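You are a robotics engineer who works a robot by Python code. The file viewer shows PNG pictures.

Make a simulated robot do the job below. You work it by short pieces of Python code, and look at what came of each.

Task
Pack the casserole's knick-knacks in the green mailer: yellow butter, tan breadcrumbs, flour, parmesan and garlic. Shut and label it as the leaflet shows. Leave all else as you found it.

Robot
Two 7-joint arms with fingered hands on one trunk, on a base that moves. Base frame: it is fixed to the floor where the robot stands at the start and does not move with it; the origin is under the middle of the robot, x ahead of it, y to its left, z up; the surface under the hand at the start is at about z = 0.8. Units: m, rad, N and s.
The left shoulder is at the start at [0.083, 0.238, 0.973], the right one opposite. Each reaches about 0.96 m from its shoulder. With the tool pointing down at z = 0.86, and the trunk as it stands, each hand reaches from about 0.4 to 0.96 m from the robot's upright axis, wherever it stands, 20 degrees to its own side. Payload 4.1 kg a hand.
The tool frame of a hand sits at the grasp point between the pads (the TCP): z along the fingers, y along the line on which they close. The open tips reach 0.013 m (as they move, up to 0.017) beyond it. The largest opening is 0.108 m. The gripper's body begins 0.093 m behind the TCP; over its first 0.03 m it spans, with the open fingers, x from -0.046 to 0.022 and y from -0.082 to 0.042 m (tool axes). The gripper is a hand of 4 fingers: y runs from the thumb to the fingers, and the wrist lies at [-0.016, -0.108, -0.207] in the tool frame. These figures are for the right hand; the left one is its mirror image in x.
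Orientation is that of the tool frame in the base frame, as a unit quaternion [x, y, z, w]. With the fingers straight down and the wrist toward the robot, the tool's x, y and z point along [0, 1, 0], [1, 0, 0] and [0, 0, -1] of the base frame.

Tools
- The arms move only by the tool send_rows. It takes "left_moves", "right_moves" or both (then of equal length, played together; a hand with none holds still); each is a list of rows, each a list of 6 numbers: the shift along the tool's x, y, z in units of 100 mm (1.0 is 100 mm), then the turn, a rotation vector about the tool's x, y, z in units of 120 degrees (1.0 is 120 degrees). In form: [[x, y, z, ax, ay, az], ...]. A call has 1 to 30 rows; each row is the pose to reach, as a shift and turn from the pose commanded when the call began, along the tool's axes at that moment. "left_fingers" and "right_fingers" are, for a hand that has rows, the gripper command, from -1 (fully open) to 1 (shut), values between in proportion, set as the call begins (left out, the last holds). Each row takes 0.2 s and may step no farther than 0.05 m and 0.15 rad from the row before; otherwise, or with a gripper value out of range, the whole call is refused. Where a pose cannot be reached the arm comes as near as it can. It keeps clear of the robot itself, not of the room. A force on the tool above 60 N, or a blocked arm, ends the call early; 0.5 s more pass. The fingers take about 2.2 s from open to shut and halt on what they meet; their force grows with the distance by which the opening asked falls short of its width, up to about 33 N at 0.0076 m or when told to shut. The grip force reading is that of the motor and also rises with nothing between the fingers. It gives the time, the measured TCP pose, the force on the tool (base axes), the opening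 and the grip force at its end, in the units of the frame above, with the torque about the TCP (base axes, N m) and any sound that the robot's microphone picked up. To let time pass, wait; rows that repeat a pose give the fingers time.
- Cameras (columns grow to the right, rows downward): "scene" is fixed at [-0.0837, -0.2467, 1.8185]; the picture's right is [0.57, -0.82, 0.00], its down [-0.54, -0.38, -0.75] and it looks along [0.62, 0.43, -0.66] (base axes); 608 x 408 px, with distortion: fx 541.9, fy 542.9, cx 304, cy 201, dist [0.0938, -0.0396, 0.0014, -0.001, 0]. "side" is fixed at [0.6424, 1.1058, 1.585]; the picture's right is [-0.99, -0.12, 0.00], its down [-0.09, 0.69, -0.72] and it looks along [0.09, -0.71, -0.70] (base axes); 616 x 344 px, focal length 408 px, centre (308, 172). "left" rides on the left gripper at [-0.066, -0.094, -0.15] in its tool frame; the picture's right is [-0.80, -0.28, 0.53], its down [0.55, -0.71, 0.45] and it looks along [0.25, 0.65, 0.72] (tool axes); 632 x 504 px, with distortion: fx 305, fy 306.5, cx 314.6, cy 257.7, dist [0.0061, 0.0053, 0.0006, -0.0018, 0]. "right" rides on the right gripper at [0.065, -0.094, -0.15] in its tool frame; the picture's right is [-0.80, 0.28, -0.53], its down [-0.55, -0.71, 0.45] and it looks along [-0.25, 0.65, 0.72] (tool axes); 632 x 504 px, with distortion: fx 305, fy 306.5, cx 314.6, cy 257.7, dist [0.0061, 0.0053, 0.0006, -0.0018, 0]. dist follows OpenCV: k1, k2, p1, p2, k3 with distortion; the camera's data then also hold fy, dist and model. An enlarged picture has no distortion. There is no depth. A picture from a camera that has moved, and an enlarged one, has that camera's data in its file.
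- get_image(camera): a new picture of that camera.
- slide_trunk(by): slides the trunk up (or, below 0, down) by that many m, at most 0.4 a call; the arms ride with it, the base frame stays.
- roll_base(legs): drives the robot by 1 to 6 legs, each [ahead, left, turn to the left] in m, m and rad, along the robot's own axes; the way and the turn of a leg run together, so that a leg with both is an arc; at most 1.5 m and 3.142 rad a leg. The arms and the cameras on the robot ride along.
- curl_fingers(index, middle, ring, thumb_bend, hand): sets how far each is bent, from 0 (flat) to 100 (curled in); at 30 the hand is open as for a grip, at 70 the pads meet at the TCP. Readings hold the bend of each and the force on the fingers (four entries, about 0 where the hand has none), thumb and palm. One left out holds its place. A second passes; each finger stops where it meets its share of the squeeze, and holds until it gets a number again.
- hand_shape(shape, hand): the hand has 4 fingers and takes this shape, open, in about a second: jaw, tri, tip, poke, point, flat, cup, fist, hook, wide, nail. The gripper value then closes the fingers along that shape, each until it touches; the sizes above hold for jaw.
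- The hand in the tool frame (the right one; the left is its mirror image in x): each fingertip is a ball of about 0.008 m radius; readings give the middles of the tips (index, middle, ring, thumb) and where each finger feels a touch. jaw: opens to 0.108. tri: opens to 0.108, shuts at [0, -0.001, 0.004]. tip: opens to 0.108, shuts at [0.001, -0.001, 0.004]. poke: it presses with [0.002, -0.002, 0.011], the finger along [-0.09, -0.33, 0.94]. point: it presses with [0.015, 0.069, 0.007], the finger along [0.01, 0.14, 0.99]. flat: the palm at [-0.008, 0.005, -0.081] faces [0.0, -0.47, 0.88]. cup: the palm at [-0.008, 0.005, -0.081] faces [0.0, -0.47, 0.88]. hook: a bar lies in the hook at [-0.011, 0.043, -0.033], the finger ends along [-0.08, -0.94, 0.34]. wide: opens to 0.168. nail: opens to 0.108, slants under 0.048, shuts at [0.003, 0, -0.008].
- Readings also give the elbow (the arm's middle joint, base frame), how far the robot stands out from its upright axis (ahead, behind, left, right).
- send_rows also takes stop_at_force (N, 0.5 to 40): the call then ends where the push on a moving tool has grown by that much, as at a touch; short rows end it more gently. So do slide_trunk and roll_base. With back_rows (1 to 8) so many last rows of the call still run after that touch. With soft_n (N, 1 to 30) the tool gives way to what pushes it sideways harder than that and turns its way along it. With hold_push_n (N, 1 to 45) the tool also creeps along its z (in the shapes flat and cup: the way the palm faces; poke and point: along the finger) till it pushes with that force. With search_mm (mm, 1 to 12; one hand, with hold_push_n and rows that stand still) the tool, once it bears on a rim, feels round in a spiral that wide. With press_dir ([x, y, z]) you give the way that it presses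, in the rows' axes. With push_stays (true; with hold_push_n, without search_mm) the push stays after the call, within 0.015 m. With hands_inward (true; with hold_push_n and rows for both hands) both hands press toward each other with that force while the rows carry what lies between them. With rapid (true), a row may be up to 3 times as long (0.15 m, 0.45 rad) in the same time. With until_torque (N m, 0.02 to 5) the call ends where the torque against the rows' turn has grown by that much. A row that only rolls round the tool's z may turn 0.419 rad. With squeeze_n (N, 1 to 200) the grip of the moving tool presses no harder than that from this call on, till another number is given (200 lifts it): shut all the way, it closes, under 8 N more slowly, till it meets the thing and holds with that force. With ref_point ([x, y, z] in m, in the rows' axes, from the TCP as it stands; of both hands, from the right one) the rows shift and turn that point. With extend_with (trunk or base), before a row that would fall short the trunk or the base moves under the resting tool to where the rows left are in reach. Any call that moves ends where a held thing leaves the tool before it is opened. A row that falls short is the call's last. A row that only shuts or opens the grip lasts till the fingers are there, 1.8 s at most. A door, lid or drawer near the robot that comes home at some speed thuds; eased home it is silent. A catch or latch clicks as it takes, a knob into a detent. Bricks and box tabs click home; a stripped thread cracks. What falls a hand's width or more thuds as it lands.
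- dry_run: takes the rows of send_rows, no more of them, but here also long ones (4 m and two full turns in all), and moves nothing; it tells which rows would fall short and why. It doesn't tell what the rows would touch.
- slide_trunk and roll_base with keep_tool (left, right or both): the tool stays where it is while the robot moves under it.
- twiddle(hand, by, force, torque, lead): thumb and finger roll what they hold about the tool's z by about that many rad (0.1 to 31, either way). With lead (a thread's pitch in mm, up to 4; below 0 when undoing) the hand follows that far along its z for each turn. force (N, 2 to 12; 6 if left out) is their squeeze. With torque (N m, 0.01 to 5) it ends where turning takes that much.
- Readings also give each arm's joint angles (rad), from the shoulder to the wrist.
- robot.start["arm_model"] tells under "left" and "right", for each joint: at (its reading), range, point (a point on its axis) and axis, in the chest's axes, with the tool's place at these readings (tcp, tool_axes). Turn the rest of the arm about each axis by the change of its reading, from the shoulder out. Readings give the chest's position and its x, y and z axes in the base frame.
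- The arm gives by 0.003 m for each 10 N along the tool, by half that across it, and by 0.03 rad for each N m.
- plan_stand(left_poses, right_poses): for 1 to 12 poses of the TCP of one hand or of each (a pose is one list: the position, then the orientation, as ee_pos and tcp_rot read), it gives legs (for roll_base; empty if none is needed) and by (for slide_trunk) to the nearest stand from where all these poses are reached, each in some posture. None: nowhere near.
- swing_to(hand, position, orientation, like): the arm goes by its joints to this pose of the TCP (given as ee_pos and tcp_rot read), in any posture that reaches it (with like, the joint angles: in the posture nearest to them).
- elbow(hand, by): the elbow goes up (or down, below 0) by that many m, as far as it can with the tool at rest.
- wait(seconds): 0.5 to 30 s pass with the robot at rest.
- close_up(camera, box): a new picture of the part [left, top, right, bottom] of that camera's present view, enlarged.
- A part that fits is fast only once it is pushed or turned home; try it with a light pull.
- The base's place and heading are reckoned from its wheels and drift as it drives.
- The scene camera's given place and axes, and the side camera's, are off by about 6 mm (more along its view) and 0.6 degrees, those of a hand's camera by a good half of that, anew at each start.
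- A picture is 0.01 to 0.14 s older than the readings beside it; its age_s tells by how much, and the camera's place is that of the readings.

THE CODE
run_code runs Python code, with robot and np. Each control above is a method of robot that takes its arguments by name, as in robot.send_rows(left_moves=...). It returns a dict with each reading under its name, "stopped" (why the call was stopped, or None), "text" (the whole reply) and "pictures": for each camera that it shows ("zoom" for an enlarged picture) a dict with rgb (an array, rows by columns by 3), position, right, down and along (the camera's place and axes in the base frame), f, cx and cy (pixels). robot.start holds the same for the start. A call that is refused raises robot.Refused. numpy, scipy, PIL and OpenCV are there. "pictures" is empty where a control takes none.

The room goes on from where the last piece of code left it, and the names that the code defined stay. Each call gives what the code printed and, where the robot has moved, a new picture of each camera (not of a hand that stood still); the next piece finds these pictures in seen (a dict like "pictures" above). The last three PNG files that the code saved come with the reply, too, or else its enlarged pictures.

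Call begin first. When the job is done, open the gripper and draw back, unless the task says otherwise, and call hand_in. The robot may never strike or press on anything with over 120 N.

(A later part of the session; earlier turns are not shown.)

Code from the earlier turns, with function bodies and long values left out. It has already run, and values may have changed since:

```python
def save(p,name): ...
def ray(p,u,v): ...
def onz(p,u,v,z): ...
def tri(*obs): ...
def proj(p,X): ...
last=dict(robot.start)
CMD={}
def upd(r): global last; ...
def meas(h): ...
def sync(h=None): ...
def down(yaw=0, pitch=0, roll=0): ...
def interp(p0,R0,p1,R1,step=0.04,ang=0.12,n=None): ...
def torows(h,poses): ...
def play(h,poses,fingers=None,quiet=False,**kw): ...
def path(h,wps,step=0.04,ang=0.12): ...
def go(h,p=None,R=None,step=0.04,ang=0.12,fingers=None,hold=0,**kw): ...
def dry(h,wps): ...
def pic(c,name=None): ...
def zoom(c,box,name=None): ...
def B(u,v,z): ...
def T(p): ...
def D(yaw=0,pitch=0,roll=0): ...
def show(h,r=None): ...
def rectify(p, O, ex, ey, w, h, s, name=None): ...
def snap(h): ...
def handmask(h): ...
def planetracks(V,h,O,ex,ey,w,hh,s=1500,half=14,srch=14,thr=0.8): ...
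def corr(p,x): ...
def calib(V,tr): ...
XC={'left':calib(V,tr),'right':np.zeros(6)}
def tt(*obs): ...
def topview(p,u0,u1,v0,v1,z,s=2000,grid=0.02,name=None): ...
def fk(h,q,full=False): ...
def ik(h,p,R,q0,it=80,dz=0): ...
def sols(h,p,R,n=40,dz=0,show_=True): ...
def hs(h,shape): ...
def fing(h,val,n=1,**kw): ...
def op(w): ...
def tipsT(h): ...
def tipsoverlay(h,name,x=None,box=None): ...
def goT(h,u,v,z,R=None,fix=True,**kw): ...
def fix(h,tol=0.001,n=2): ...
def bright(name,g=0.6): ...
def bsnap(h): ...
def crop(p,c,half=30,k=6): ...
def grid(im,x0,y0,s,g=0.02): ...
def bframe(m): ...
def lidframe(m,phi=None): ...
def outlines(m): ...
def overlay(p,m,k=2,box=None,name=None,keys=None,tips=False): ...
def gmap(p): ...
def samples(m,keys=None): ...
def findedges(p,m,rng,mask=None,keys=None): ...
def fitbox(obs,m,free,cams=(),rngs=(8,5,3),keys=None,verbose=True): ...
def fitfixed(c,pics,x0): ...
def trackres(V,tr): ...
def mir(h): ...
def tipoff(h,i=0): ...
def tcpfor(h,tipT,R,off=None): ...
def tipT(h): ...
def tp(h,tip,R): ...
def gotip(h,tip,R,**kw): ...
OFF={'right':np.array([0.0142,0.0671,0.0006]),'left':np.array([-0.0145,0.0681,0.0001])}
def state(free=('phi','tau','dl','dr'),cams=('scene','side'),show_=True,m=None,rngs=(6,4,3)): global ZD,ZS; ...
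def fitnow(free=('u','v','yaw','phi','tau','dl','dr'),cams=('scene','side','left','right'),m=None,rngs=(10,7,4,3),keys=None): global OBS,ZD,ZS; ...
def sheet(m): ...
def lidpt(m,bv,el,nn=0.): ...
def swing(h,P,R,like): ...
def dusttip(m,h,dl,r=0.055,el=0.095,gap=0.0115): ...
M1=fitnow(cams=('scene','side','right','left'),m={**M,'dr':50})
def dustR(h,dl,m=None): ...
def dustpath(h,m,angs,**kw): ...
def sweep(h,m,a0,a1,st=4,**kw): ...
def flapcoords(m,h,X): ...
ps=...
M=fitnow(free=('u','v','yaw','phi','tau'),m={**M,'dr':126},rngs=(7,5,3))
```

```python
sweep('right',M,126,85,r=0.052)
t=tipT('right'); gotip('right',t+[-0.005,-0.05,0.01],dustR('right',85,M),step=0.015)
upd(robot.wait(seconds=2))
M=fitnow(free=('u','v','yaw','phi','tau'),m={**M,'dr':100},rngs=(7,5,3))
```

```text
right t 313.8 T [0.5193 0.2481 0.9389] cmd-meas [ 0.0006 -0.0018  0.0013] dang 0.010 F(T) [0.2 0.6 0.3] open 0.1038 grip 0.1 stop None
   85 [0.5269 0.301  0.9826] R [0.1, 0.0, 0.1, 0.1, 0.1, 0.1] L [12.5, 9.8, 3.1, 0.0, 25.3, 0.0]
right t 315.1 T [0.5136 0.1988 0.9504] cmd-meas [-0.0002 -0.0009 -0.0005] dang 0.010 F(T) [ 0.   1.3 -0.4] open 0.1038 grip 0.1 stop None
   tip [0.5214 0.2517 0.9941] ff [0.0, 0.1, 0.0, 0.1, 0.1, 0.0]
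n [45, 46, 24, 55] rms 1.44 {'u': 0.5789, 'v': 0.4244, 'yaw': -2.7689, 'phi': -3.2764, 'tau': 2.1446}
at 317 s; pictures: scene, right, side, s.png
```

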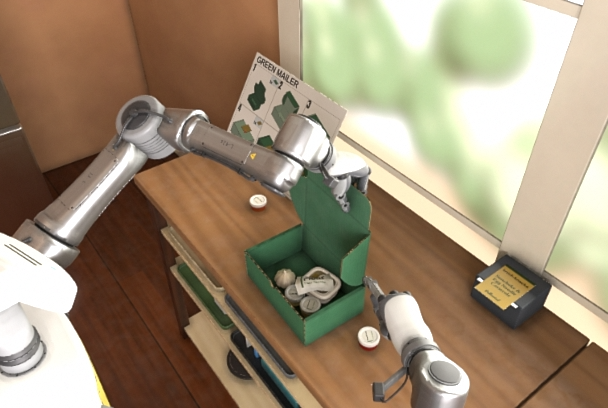

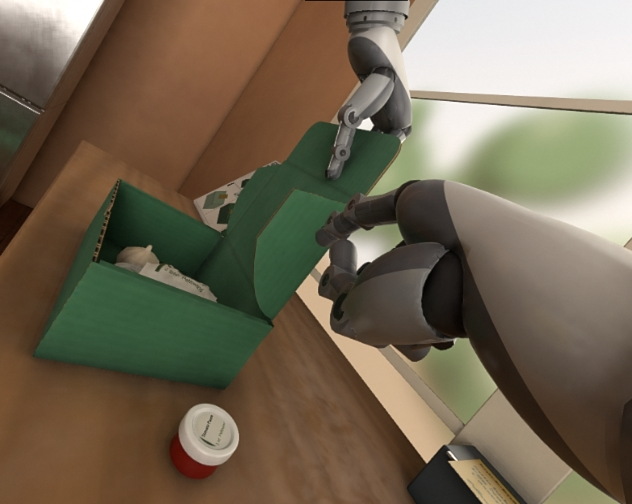

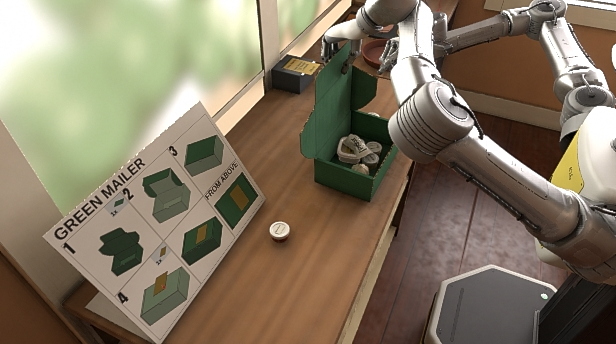

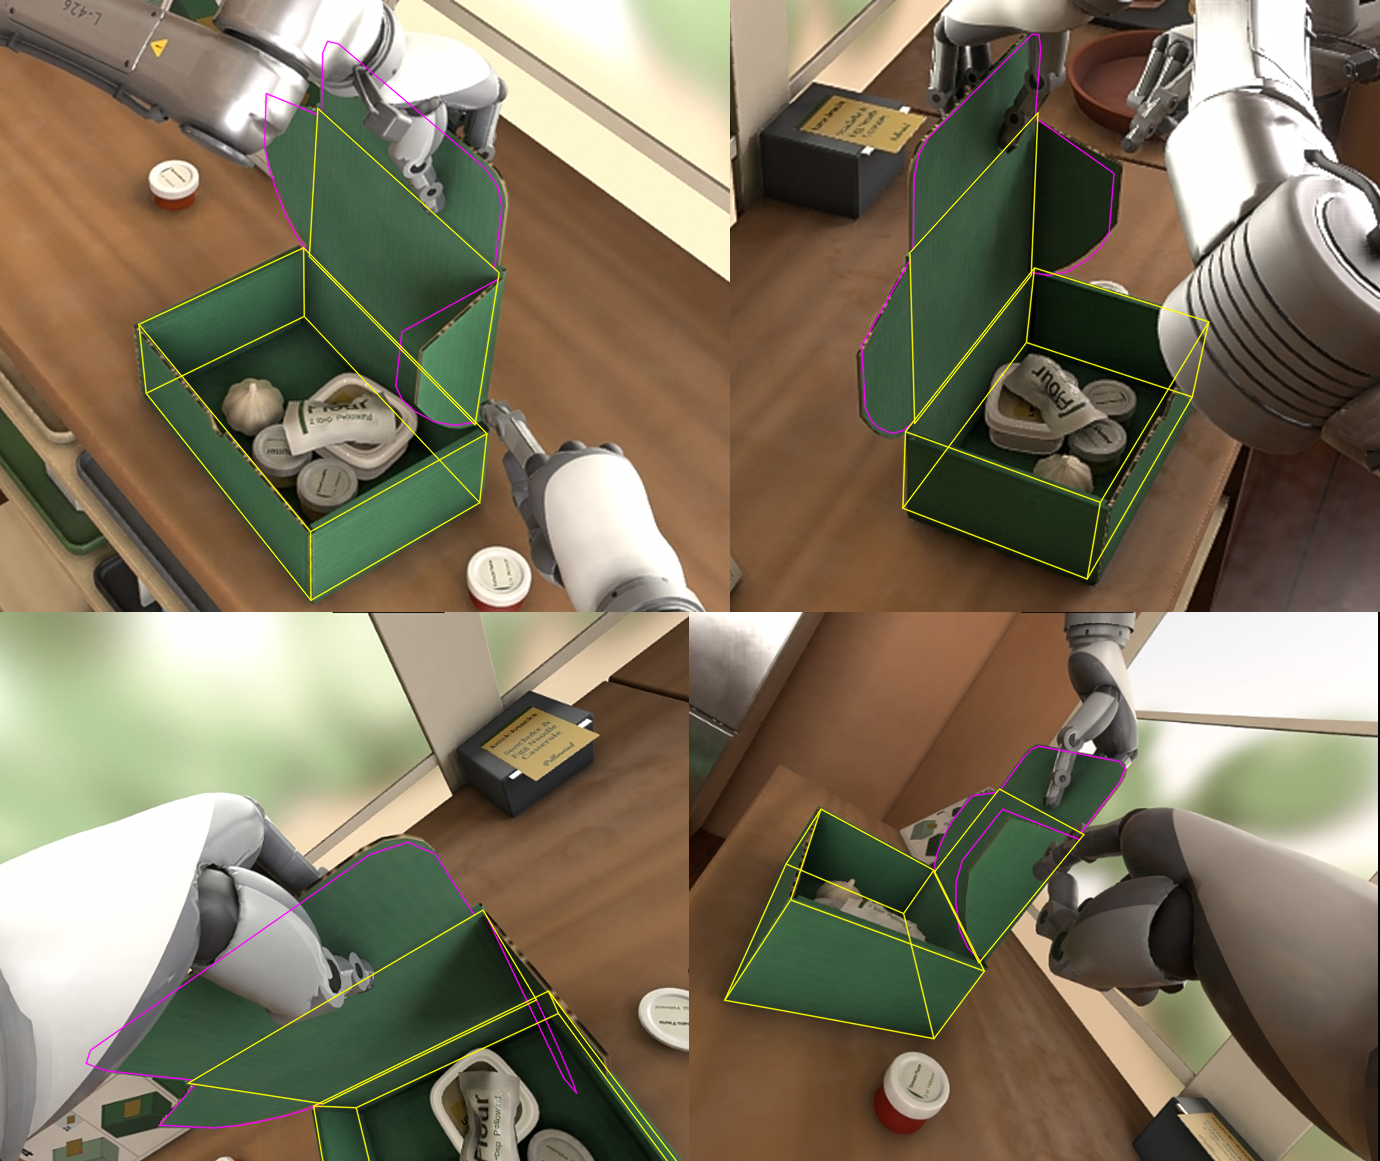

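```python
def angfrom(m,key,uv,cam='scene',idx=1):
    # uv in the composite sheet's coordinates
    if cam=='scene': p=corr(ZS,XC['scene']); q=np.array([(uv[0]+100)/1.5,uv[1]/1.5])
    else: p=corr(ZD,XC['side']); q=np.array([(uv[0]-730+250)/1.78,uv[1]/1.78])
    A=np.arange(-20,180,0.5); e=[np.linalg.norm(proj(p,B(*outlines({**m,key:a})[key][idx]))[0]-q) for a in A]
    i=int(np.argmin(e)); return A[i],round(e[i],1)
print(angfrom(M,'dr',(419,352)))
gotip('right',dusttip(M,'right',72,r=0.052),dustR('right',72,M),step=0.01)
sweep('right',M,72,140,r=0.052,st=5)
M=fitnow(free=('u','v','yaw','phi','tau'),m={**M,'dr':138},rngs=(7,5,3)); print(flapcoords(M,'right',tipT('right')))
sweep('right',M,138,156,r=0.052)
M=fitnow(free=('u','v','yaw','phi','tau'),m={**M,'dr':154},rngs=(7,5,3)); print(flapcoords(M,'right',tipT('right')))
```

```text
(np.float64(82.5), np.float64(0.9))
right t 318.6 T [0.5286 0.2338 0.9384] cmd-meas [-0.0013  0.0004  0.0006] dang 0.007 F(T) [ 0.6 -0.2  0.6] open 0.1038 grip 0.0 stop None
   tip [0.5322 0.2872 0.982 ] ff [0.0, 0.0, 0.0, 0.1, 0.0, 0.0]
right t 322.3 T [0.5139 0.2987 0.9381] cmd-meas [-0.0005  0.0006  0.0006] dang 0.010 F(T) [-1.8 -2.  -0.9] open 0.1038 grip 0.1 stop None
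   140 [0.538  0.3462 0.9819] R [2.2, 0.0, 0.0, 0.0, 0.0, 0.0] L [14.1, 7.8, 3.5, 0.1, 24.2, 0.0]
n [34, 48, 27, 32] rms 1.53 {'u': 0.5827, 'v': 0.425, 'yaw': -1.752, 'phi': -1.7186, 'tau': 0.3225}
(np.float64(0.055169506721358556), np.float64(125.06051329724579), np.float64(0.09647833311968437))
right t 324.2 T [0.5242 0.3085 0.9368] cmd-meas [0.0003 0.0022 0.0006] dang 0.014 F(T) [-4.  -6.8 -1. ] open 0.1038 grip 0.0 stop None
   156 [0.5509 0.3525 0.9802] R [7.2, 0.0, 0.0, 0.1, 0.0, 0.0] L [15.1, 8.4, 2.6, 0.0, 22.6, 0.0]
n [30, 40, 28, 17] rms 2.00 {'u': 0.599, 'v': 0.4268, 'yaw': -1.8062, 'phi': 3.5533, 'tau': 1.0814}
(np.float64(0.053626279834461145), np.float64(132.16632566768746), np.float64(0.09871699191754815))
at 324 s; pictures: scene, right, side, s.png
```

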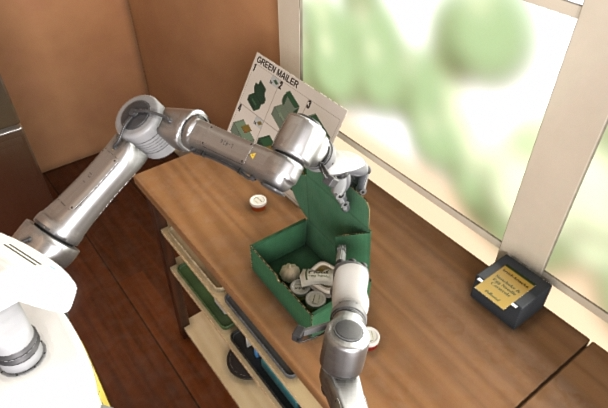

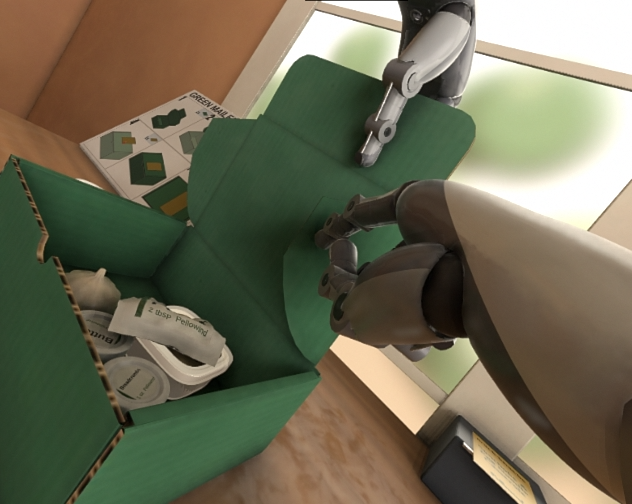

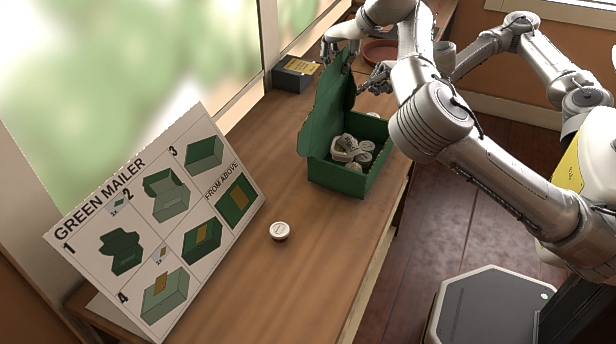

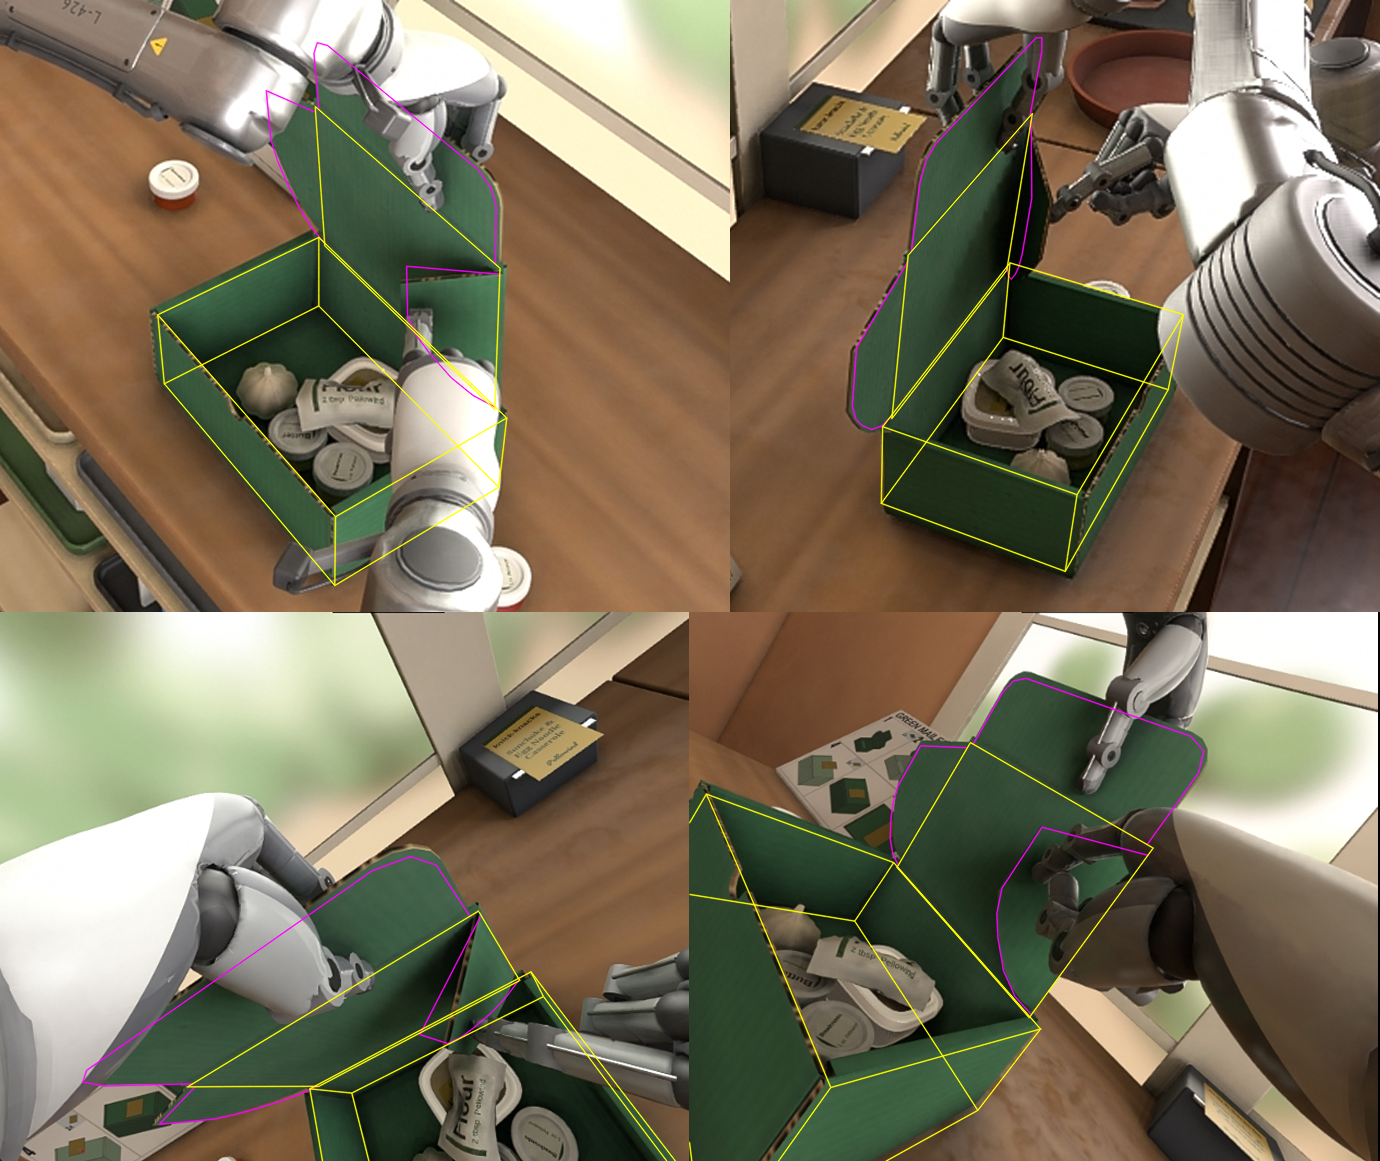

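```python
print(angfrom(M,'dr',(401,284)))
mm={**M,'u':0.588,'phi':0}
sweep('right',mm,146,85,r=0.052,st=3)
t=tipT('right'); gotip('right',t+[-0.005,-0.06,0.01],dustR('right',85,M),step=0.015)
upd(robot.wait(seconds=2))
M=fitnow(free=('u','v','yaw','phi','tau'),m={**M,'dr':95,'u':0.595},rngs=(9,6,3))
```

```text
(np.float64(139.5), np.float64(2.4))
right t 329.5 T [0.5244 0.2476 0.9352] cmd-meas [0.0007 0.0001 0.0013] dang 0.006 F(T) [-1.2  0.   0.1] open 0.0 grip 0.1 stop None
   85 [0.5314 0.2998 0.9788] R [0.0, 0.0, 0.1, 0.1, 0.0, 0.1] L [16.0, 7.4, 2.4, 0.1, 25.3, 0.0]
right t 331.0 T [0.5189 0.1867 0.9451] cmd-meas [-0.0005  0.      0.001 ] dang 0.009 F(T) [-0.4  0.8  0.1] open 0.0 grip 0.1 stop None
   tip [0.5258 0.2388 0.9888] ff [0.0, 0.0, 0.1, 0.0, 0.0, 0.1]
n [45, 46, 25, 55] rms 1.76 {'u': 0.5911, 'v': 0.4231, 'yaw': -1.6474, 'phi': 1.1112, 'tau': 2.1428}
at 333 s; pictures: scene, right, side, s.png
```

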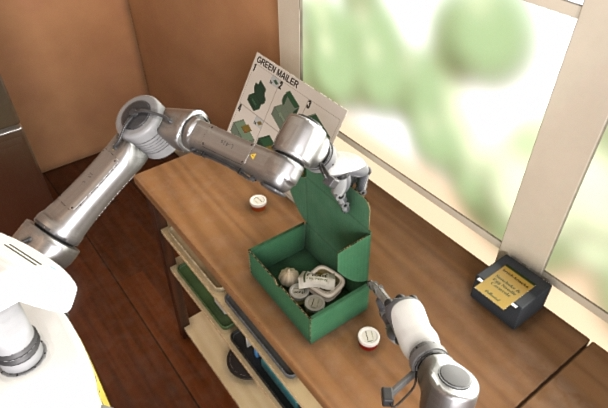

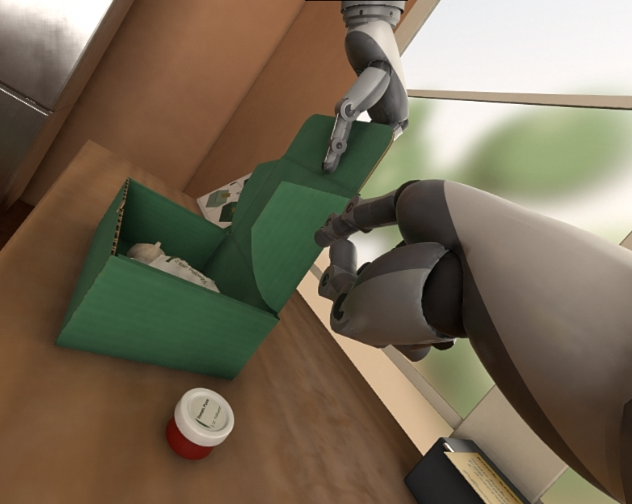

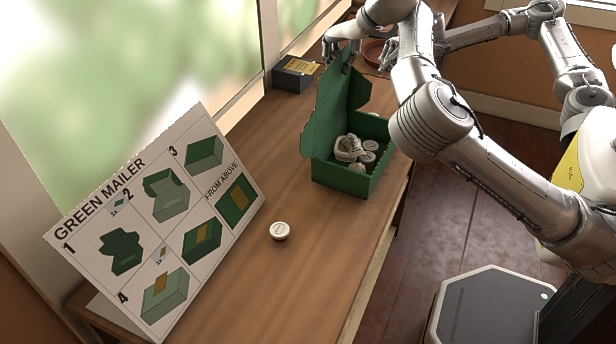

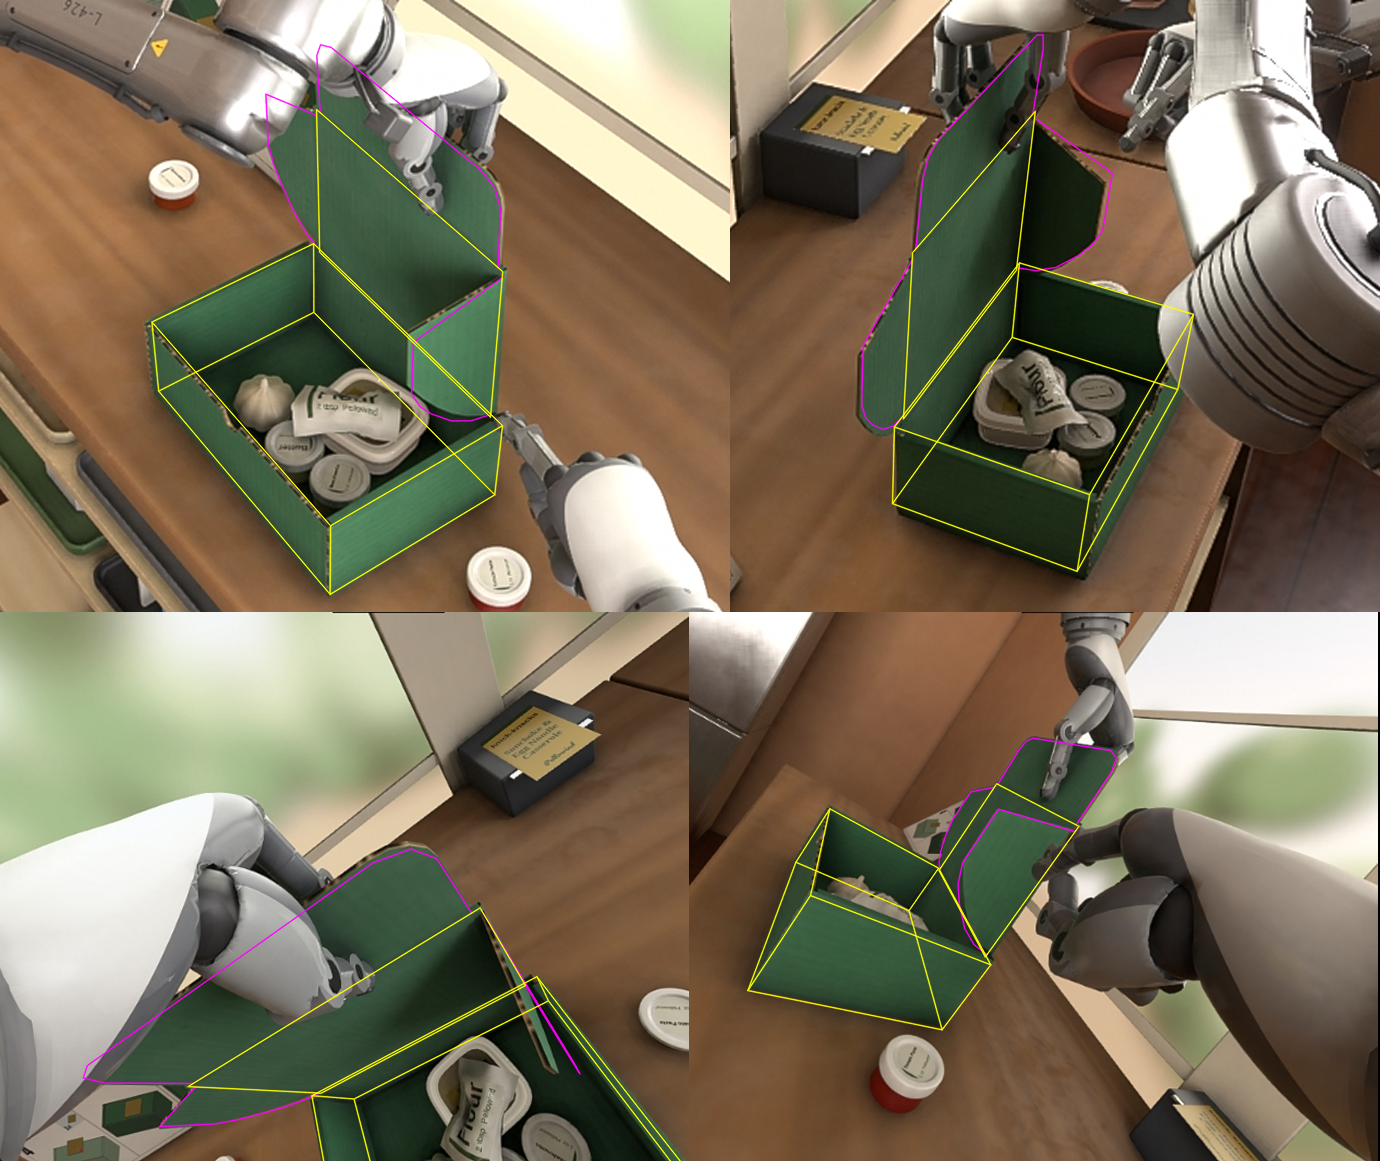

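```python
print(angfrom(M,'dr',(408,338)))
fing('left',op(0.045),6,squeeze_n=28)
p,R=CMD['left']; go('left',p+[0,0,0.115],R,step=0.015)
go('left',B(0.48,0.72,1.17),D(-35,10))
gotip('right',(0.5,0.05,1.1),D(60,35))
go('right',B(0.44,-0.04,1.18),D(55,30))
swing('right',B(0.45,0.0,1.19),D(15,5),[1.9,1.5,-1.1,1.75,1.85,-1.45,0.45])
hs('right','jaw'); hs('left','point')
M=fitnow(free=('u','v','yaw','phi','tau','dl'),m={**M,'dr':100},rngs=(9,6,3))
```

```text
(np.float64(99.0), np.float64(1.0))
left t 335.8 T [0.5916 0.385  1.057 ] cmd-meas [ 0.0015 -0.0011 -0.0009] dang 0.005 F(T) [-0.   0.7  0.1] open 0.0443 grip 0.1 stop None
  tips [[-0.0089, 0.0301, 0.0036], [0.0098, 0.0303, 0.0044], [0.0274, 0.0302, 0.0013], [0.0042, -0.0309, 0.0031]] bend [54.0, 53.0, 54.0, 54.0] ff [0.1, 0.0, 0.0, 0.1, 0.0, 0.0]
left t 337.8 T [0.5909 0.3837 1.1737] cmd-meas [ 0.0022  0.0002 -0.0026] dang 0.005 F(T) [ 0.1 -0.3  0.2] open 0.0443 grip 0.1 stop None
left t 340.0 T [0.4802 0.7207 1.1726] cmd-meas [-0.0002 -0.0007 -0.0026] dang 0.004 F(T) [0.  0.3 0.1] open 0.0443 grip 0.1 stop None
right t 341.8 T [ 0.485  -0.0032  1.0603] cmd-meas [-0.0003 -0.0018  0.0017] dang 0.007 F(T) [-0.5 -0.6  0.6] open 0.0 grip 0.0 stop None
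   tip [0.4992 0.0511 1.0994] ff [0.0, 0.0, 0.0, 0.1, 0.1, 0.0]
right t 343.0 T [ 0.4406 -0.0368  1.1794] cmd-meas [-0.0006 -0.0032  0.0006] dang 0.004 F(T) [0.1 0.7 0.3] open 0.0 grip 0.0 stop None
right t 347.4 T [0.4488 0.0015 1.1903] cmd-meas [0. 0. 0.] dang 0.000 F(T) [-0.9  0.  -0.3] open 0.0 grip 0.1 stop None
   q [1.957, 1.649, -1.1, 1.702, 1.866, -1.539, 0.36] elbow [ 0.088  -0.1374  1.1597]
jaw [[0.0087, 0.0614, 0.0025], [-0.0111, 0.0587, 0.005], [-0.0273, 0.0539, 0.0019], [-0.0073, -0.0567, 0.0023]] [31.0, 33.0, 36.0, 22.0]
point [[-0.0141, 0.0688, 0.0003], [0.011, -0.0089, -0.0546], [0.027, -0.0125, -0.061], [-0.0122, 0.0369, -0.0305]] [26.0, 96.0, 97.0, 97.0]
n [41, 39, 54, 24] rms 1.47 {'u': 0.5902, 'v': 0.4254, 'yaw': -0.6155, 'phi': -3.7467, 'tau': 2.5647, 'dl': -1.9853}
at 350 s; pictures: scene, right, left, side, s.png
```

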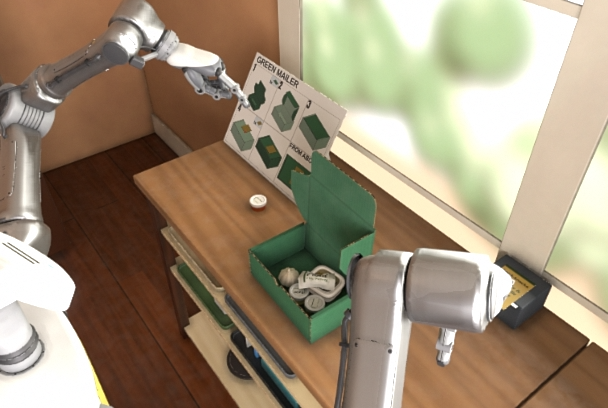

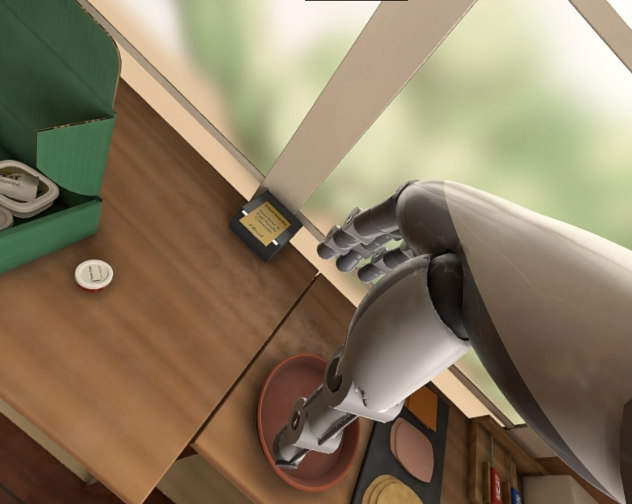

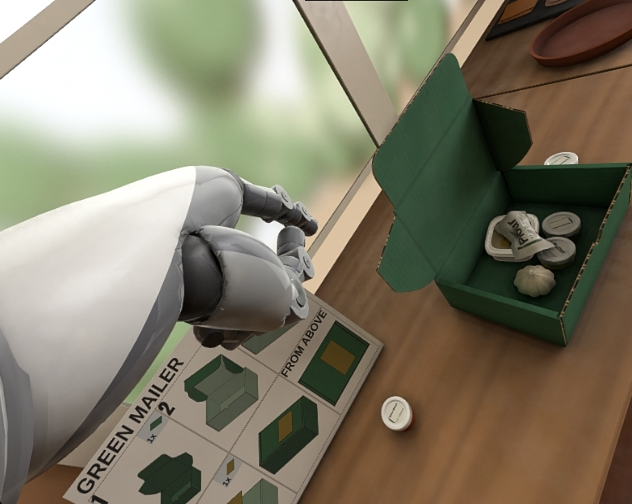

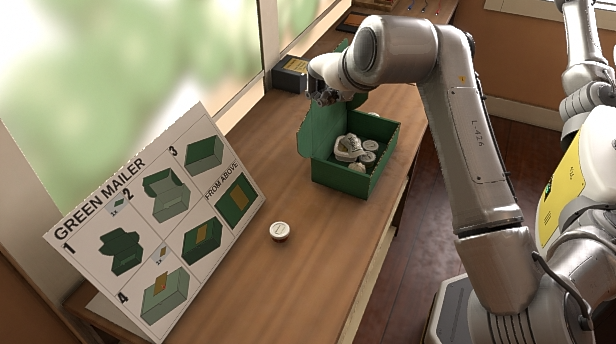

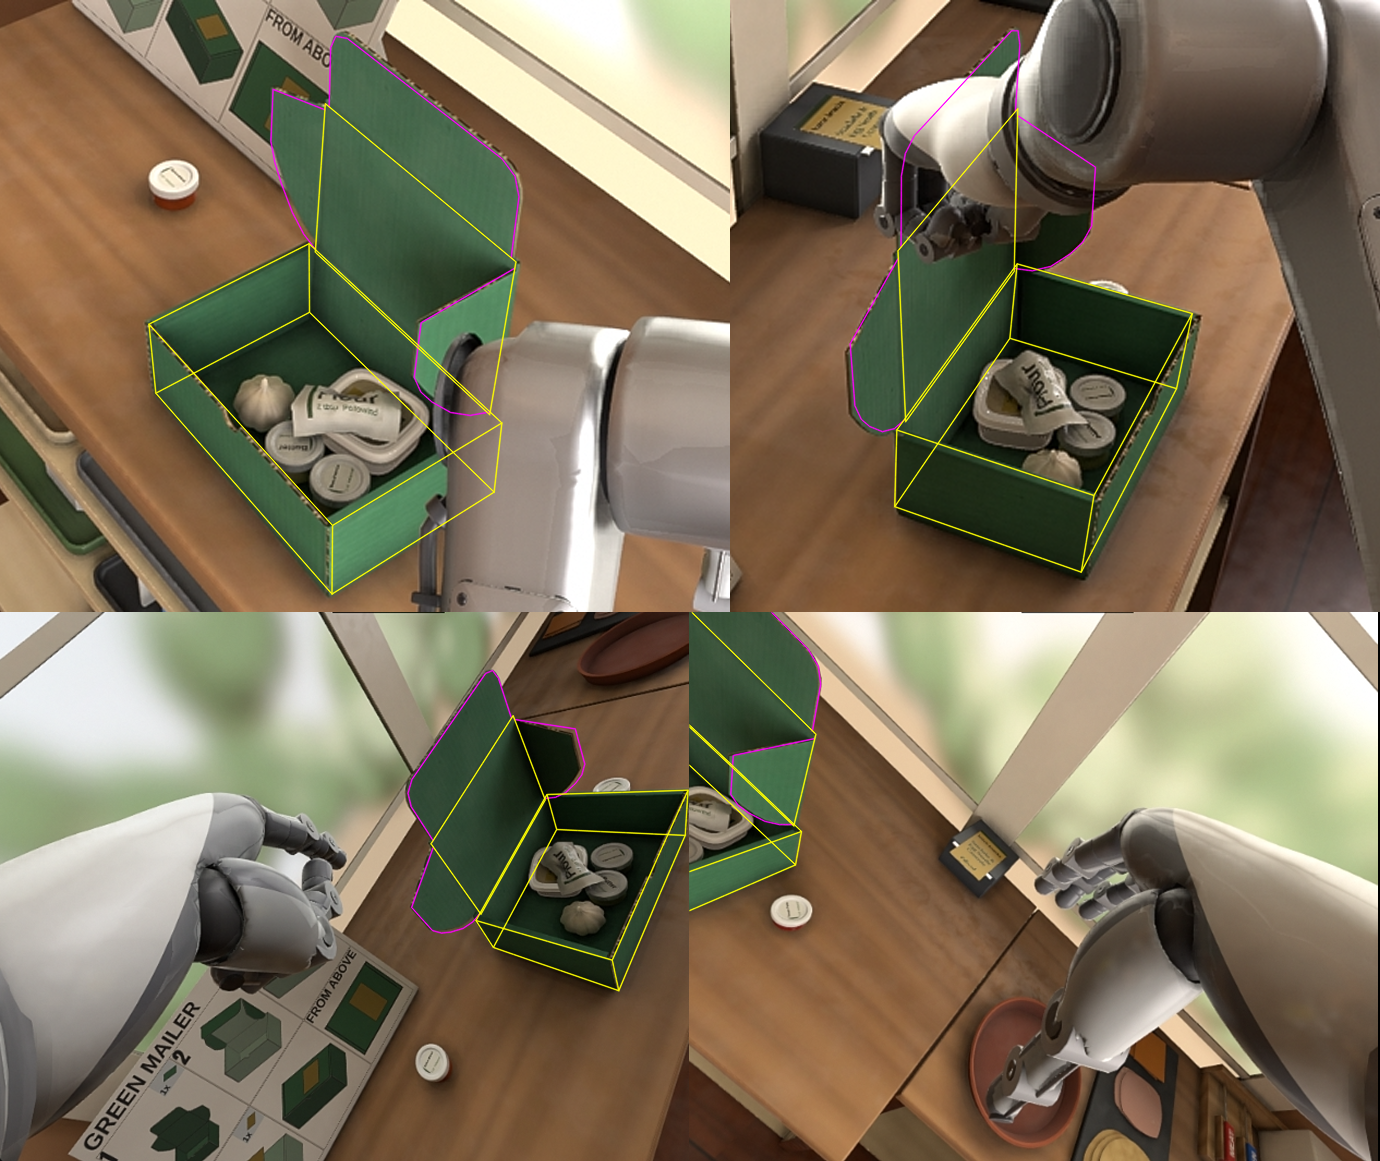

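```python
go('left',B(0.44,0.9,1.17),D(-50,15))
swing('left',B(0.44,0.9,1.16),D(-55,40),[1.5,1.8,-1.5,1.4,0,1.1,1.7])
OFF['left']=tipoff('left'); print(OFF['left'])
c=lidpt(M,0.06,0.172,-0.002+0.003)*1.0; RH=D(M['yaw'],0,0); print(c)
dry('right',[(B(0.52,0.25,1.19),RH),(B(c[0],c[1],1.17),RH),(B(*c),RH)])
dry('left',[tp('left',dusttip(M,'left',-12)+[0.003,0.05,0],dustR('left',0,M))]+dustpath('left',M,[-12,30,70,100,140]))
```

```text
left t 352.0 T [0.4393 0.8994 1.1696] cmd-meas [0.0007 0.0006 0.0004] dang 0.007 F(T) [ 0.5 -0.4 -0.8] open 0.0 grip 0.1 stop None
left t 356.0 T [0.4401 0.9    1.1596] cmd-meas [0. 0. 0.] dang 0.000 F(T) [ 0.3  0.4 -0.9] open 0.0 grip 0.0 stop None
   q [-0.145, 2.196, -0.079, 1.321, 0.438, 1.251, 1.593] elbow [0.008  0.9777 1.1854]
[-0.0143  0.0679  0.0001]
[0.6011 0.4853 1.0559]
every row is in reach
right fingertips at the last pose, as now bent (base frame): [[0.783, 0.266, 1.054], [0.778, 0.248, 1.053], [0.772, 0.231, 1.057], [0.662, 0.289, 1.054]]
left hand would fall short: row 1, 2, 3 (row 1: joint 1, 2 at its end (1 is at the shoulder); short by 0.095 m and 0.105 rad; another posture of the arm reaches the last pose; with extend_with the robot looks for a place from which the rows are in reach)
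left fingertips at the last pose, as now bent (base frame): [[0.679, 0.309, 0.982], [0.664, 0.409, 0.98], [0.677, 0.421, 0.984], [0.665, 0.352, 0.983]]
at 356 s; pictures: scene, left, side
```

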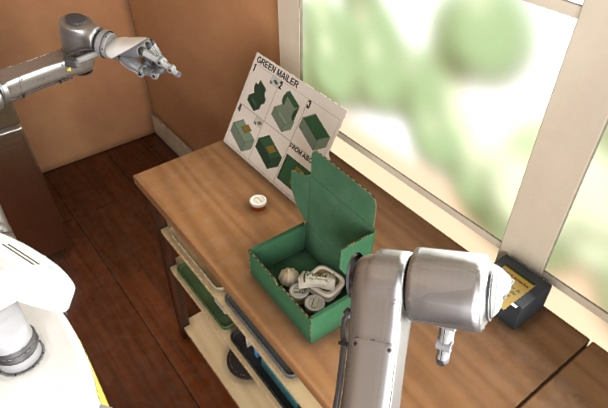

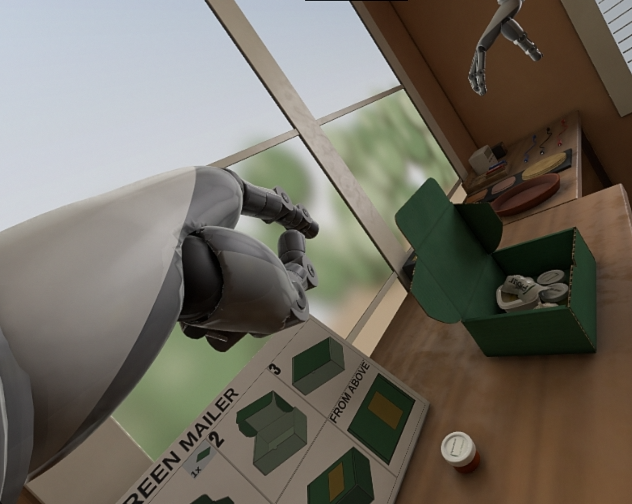

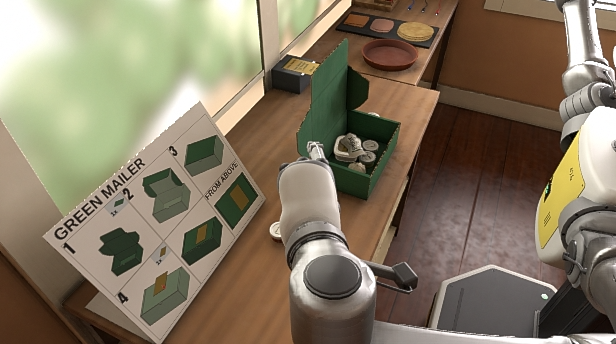

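```python
P=B(0.47,0.84,1.15); R=D(-60,40)
q,ok=ik('left',P,R,[1.5,1.5,-1.55,1.4,0.1,1.0,1.6]); print(q,ok)
swing('left',P,R,[float(a) for a in q])
dry('left',[tp('left',dusttip(M,'left',-12)+[0.003,0.05,0],dustR('left',0,M))]+dustpath('left',M,[-12,30,70,100,140]))
```

```text
[ 1.6921  1.7444 -1.5371  1.3579 -0.0465  1.1538  1.8716] True
left t 360.4 T [0.4705 0.8412 1.1509] cmd-meas [0. 0. 0.] dang 0.000 F(T) [0.3 0.3 0.4] open 0.0 grip 0.1 stop None
   q [2.012, 1.759, -1.911, 1.389, 0.024, 1.136, 1.817] elbow [0.0561 1.0108 1.1252]
every row is in reach
left fingertips at the last pose, as now bent (base frame): [[0.678, 0.309, 0.979], [0.663, 0.409, 0.978], [0.676, 0.421, 0.982], [0.664, 0.352, 0.98]]
at 360 s; pictures: scene, left, side
```

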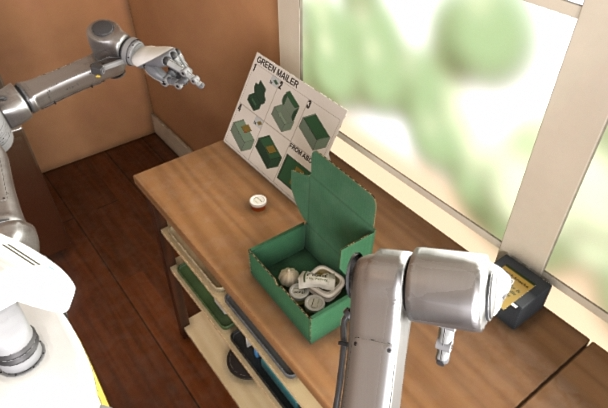

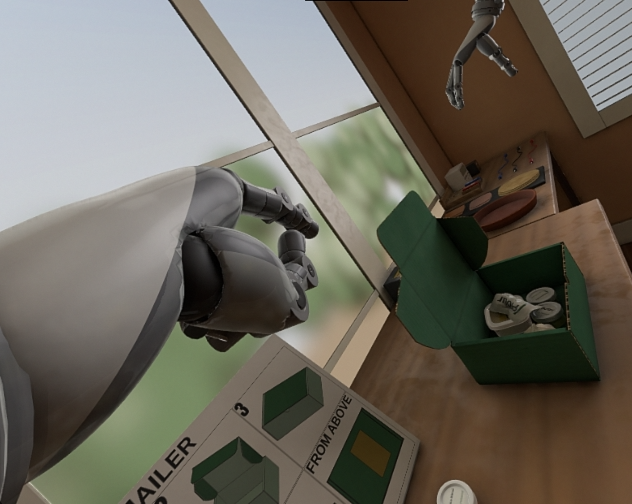

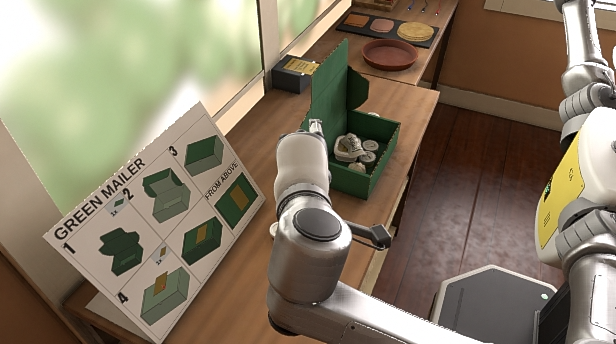

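```python
play('right',path('right',[(B(0.52,0.25,1.19),RH),(B(c[0],c[1],1.16),RH)]),fingers=op(0.04)); fix('right')
r=go('right',B(*c),RH,step=0.01,stop_at_force=3); fix('right')
r=fing('right',1.0,6,squeeze_n=26)
t0=dusttip(M,'left',-16)
gotip('left',(0.56,0.72,1.06),dustR('left',0,M))
gotip('left',t0+[0.003,0.055,0],dustR('left',0,M),step=0.02)
M=fitnow(free=('u','v','yaw','phi','tau','dl'),rngs=(7,5,3)); print(T(last['left_elbow']),last['left_joint angles'])
```

```text
right t 364.3 T [0.6019 0.4823 1.161 ] cmd-meas [-0.0008  0.003  -0.001 ] dang 0.003 F(T) [ 0.5  0.3 -0.4] open 0.0384 grip 0.0 stop None
right t 366.4 T [0.6027 0.4863 1.1598] cmd-meas [-0.0016 -0.001   0.0002] dang 0.008 F(T) [0.4 0.1 0.1] open 0.0384 grip 0.0 stop None
right t 371.0 T [0.6028 0.4882 1.0537] cmd-meas [-0.0017 -0.0029  0.0022] dang 0.008 F(T) [0.6 0.6 0.1] open 0.0384 grip 0.1 stop None
right t 372.6 T [0.6009 0.487  1.054 ] cmd-meas [ 0.0002 -0.0017  0.0019] dang 0.003 F(T) [-0.2  0.  -0.5] open 0.0384 grip 0.0 stop None
right t 375.7 T [0.6012 0.487  1.0539] cmd-meas [-0.0001 -0.0017  0.002 ] dang 0.004 F(T) [1.  0.1 0.3] open 0.0 grip 26.3 stop None
  tips [[0.0081, 0.0024, 0.0041], [-0.0108, 0.0042, 0.004], [-0.0286, 0.0028, -0.0002], [0.0002, -0.0099, 0.0035]] bend [70.0, 71.0, 71.0, 68.0] ff [14.8, 5.6, 3.1, 0.1, 23.3, 0.0]
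left t 377.9 T [0.5641 0.772  1.0136] cmd-meas [-0.0007  0.0019  0.0028] dang 0.009 F(T) [ 0.2  0.2 -0.1] open 0.0 grip 0.0 stop None
   tip [0.5602 0.7178 1.0568] ff [0.1, 0.0, 0.0, 0.0, 0.0, 0.0]
left t 380.6 T [0.6316 0.6934 0.9324] cmd-meas [-0.0008  0.0021  0.0013] dang 0.004 F(T) [0.3 0.3 0.2] open 0.0 grip 0.0 stop None
   tip [0.628  0.6393 0.9758] ff [0.1, 0.1, 0.0, 0.1, 0.0, 0.1]
n [30, 51, 59, 28] rms 1.63 {'u': 0.5902, 'v': 0.4255, 'yaw': -1.2391, 'phi': -2.1208, 'tau': 0.8048, 'dl': -2.4467}
[0.2575 0.923  1.0585] [1.567, 1.162, -1.885, 1.087, 0.33, 1.208, 1.297]
at 381 s; pictures: scene, right, left, side, s.png
```

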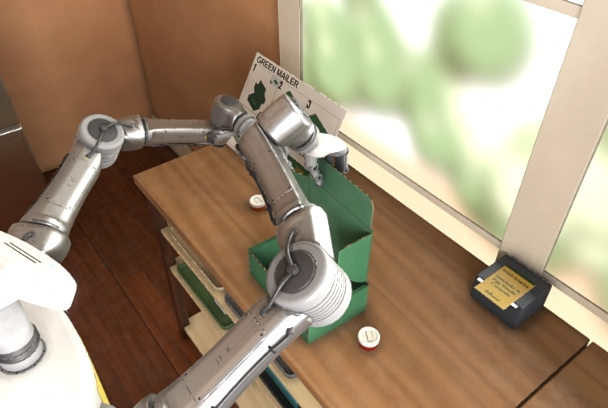

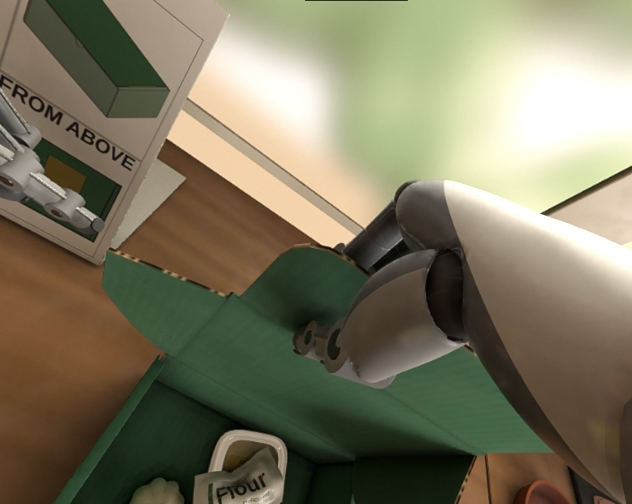

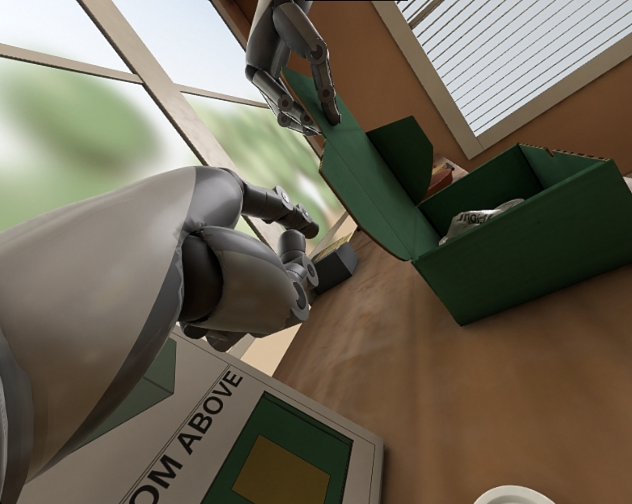

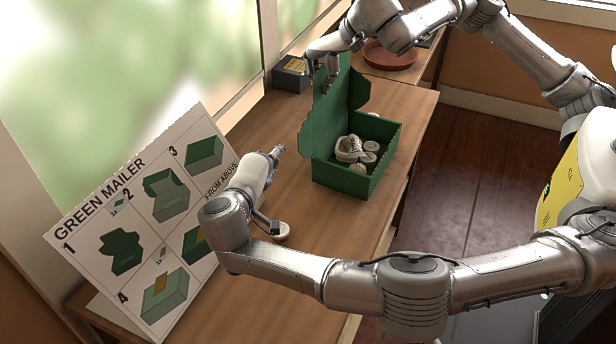

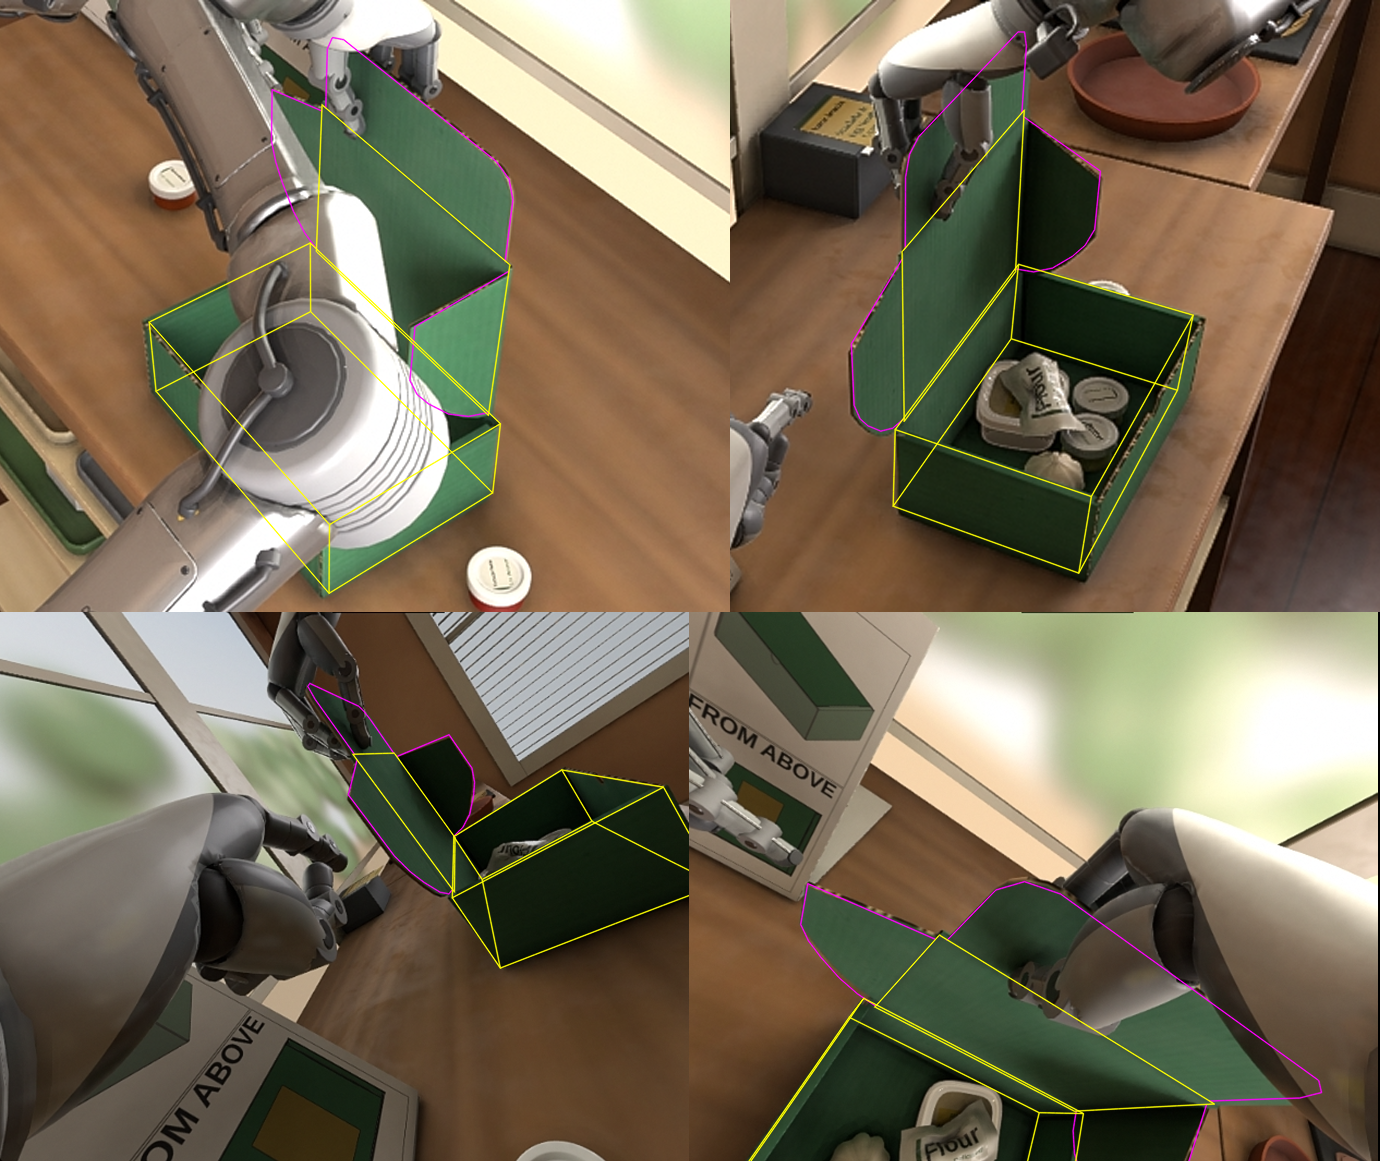

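```python
gotip('left',dusttip(M,'left',-14,r=0.053),dustR('left',0,M),step=0.01)
sweep('left',M,-14,35,r=0.053)
M=fitnow(free=('u','v','yaw','phi','tau','dl'),m={**M,'dl':20,'yaw':M['yaw']+4,'u':M['u']-0.005},cams=('side','left','right'),rngs=(12,8,5,3)); print(flapcoords(M,'left',tipT('left')))
```

```text
left t 382.3 T [0.6239 0.638  0.9332] cmd-meas [0.0009 0.0012 0.0014] dang 0.007 F(T) [-0.3  0.4  0.2] open 0.0 grip 0.0 stop None
   tip [0.62   0.5839 0.9765] ff [0.0, 0.0, 0.0, 0.0, 0.0, 0.0]
left t 385.8 T [0.5768 0.6416 0.9342] cmd-meas [0.0004 0.     0.0021] dang 0.012 F(T) [1.7 1.5 0.3] open 0.0 grip 0.0 stop None
   35 [0.5745 0.5879 0.9769] R [14.6, 4.3, 6.3, 0.0, 26.4, 0.1] L [1.5, 0.0, 0.0, 0.0, 0.1, 0.0]
n [55, 59, 26] rms 1.63 {'u': 0.5799, 'v': 0.4233, 'yaw': 5.5215, 'phi': -7.6702, 'tau': 2.7226, 'dl': 14.6078}
(np.float64(0.052575495503375584), np.float64(2.1175710617733126), np.float64(0.0933277945722472))
at 386 s; pictures: scene, left, side, s.png
```

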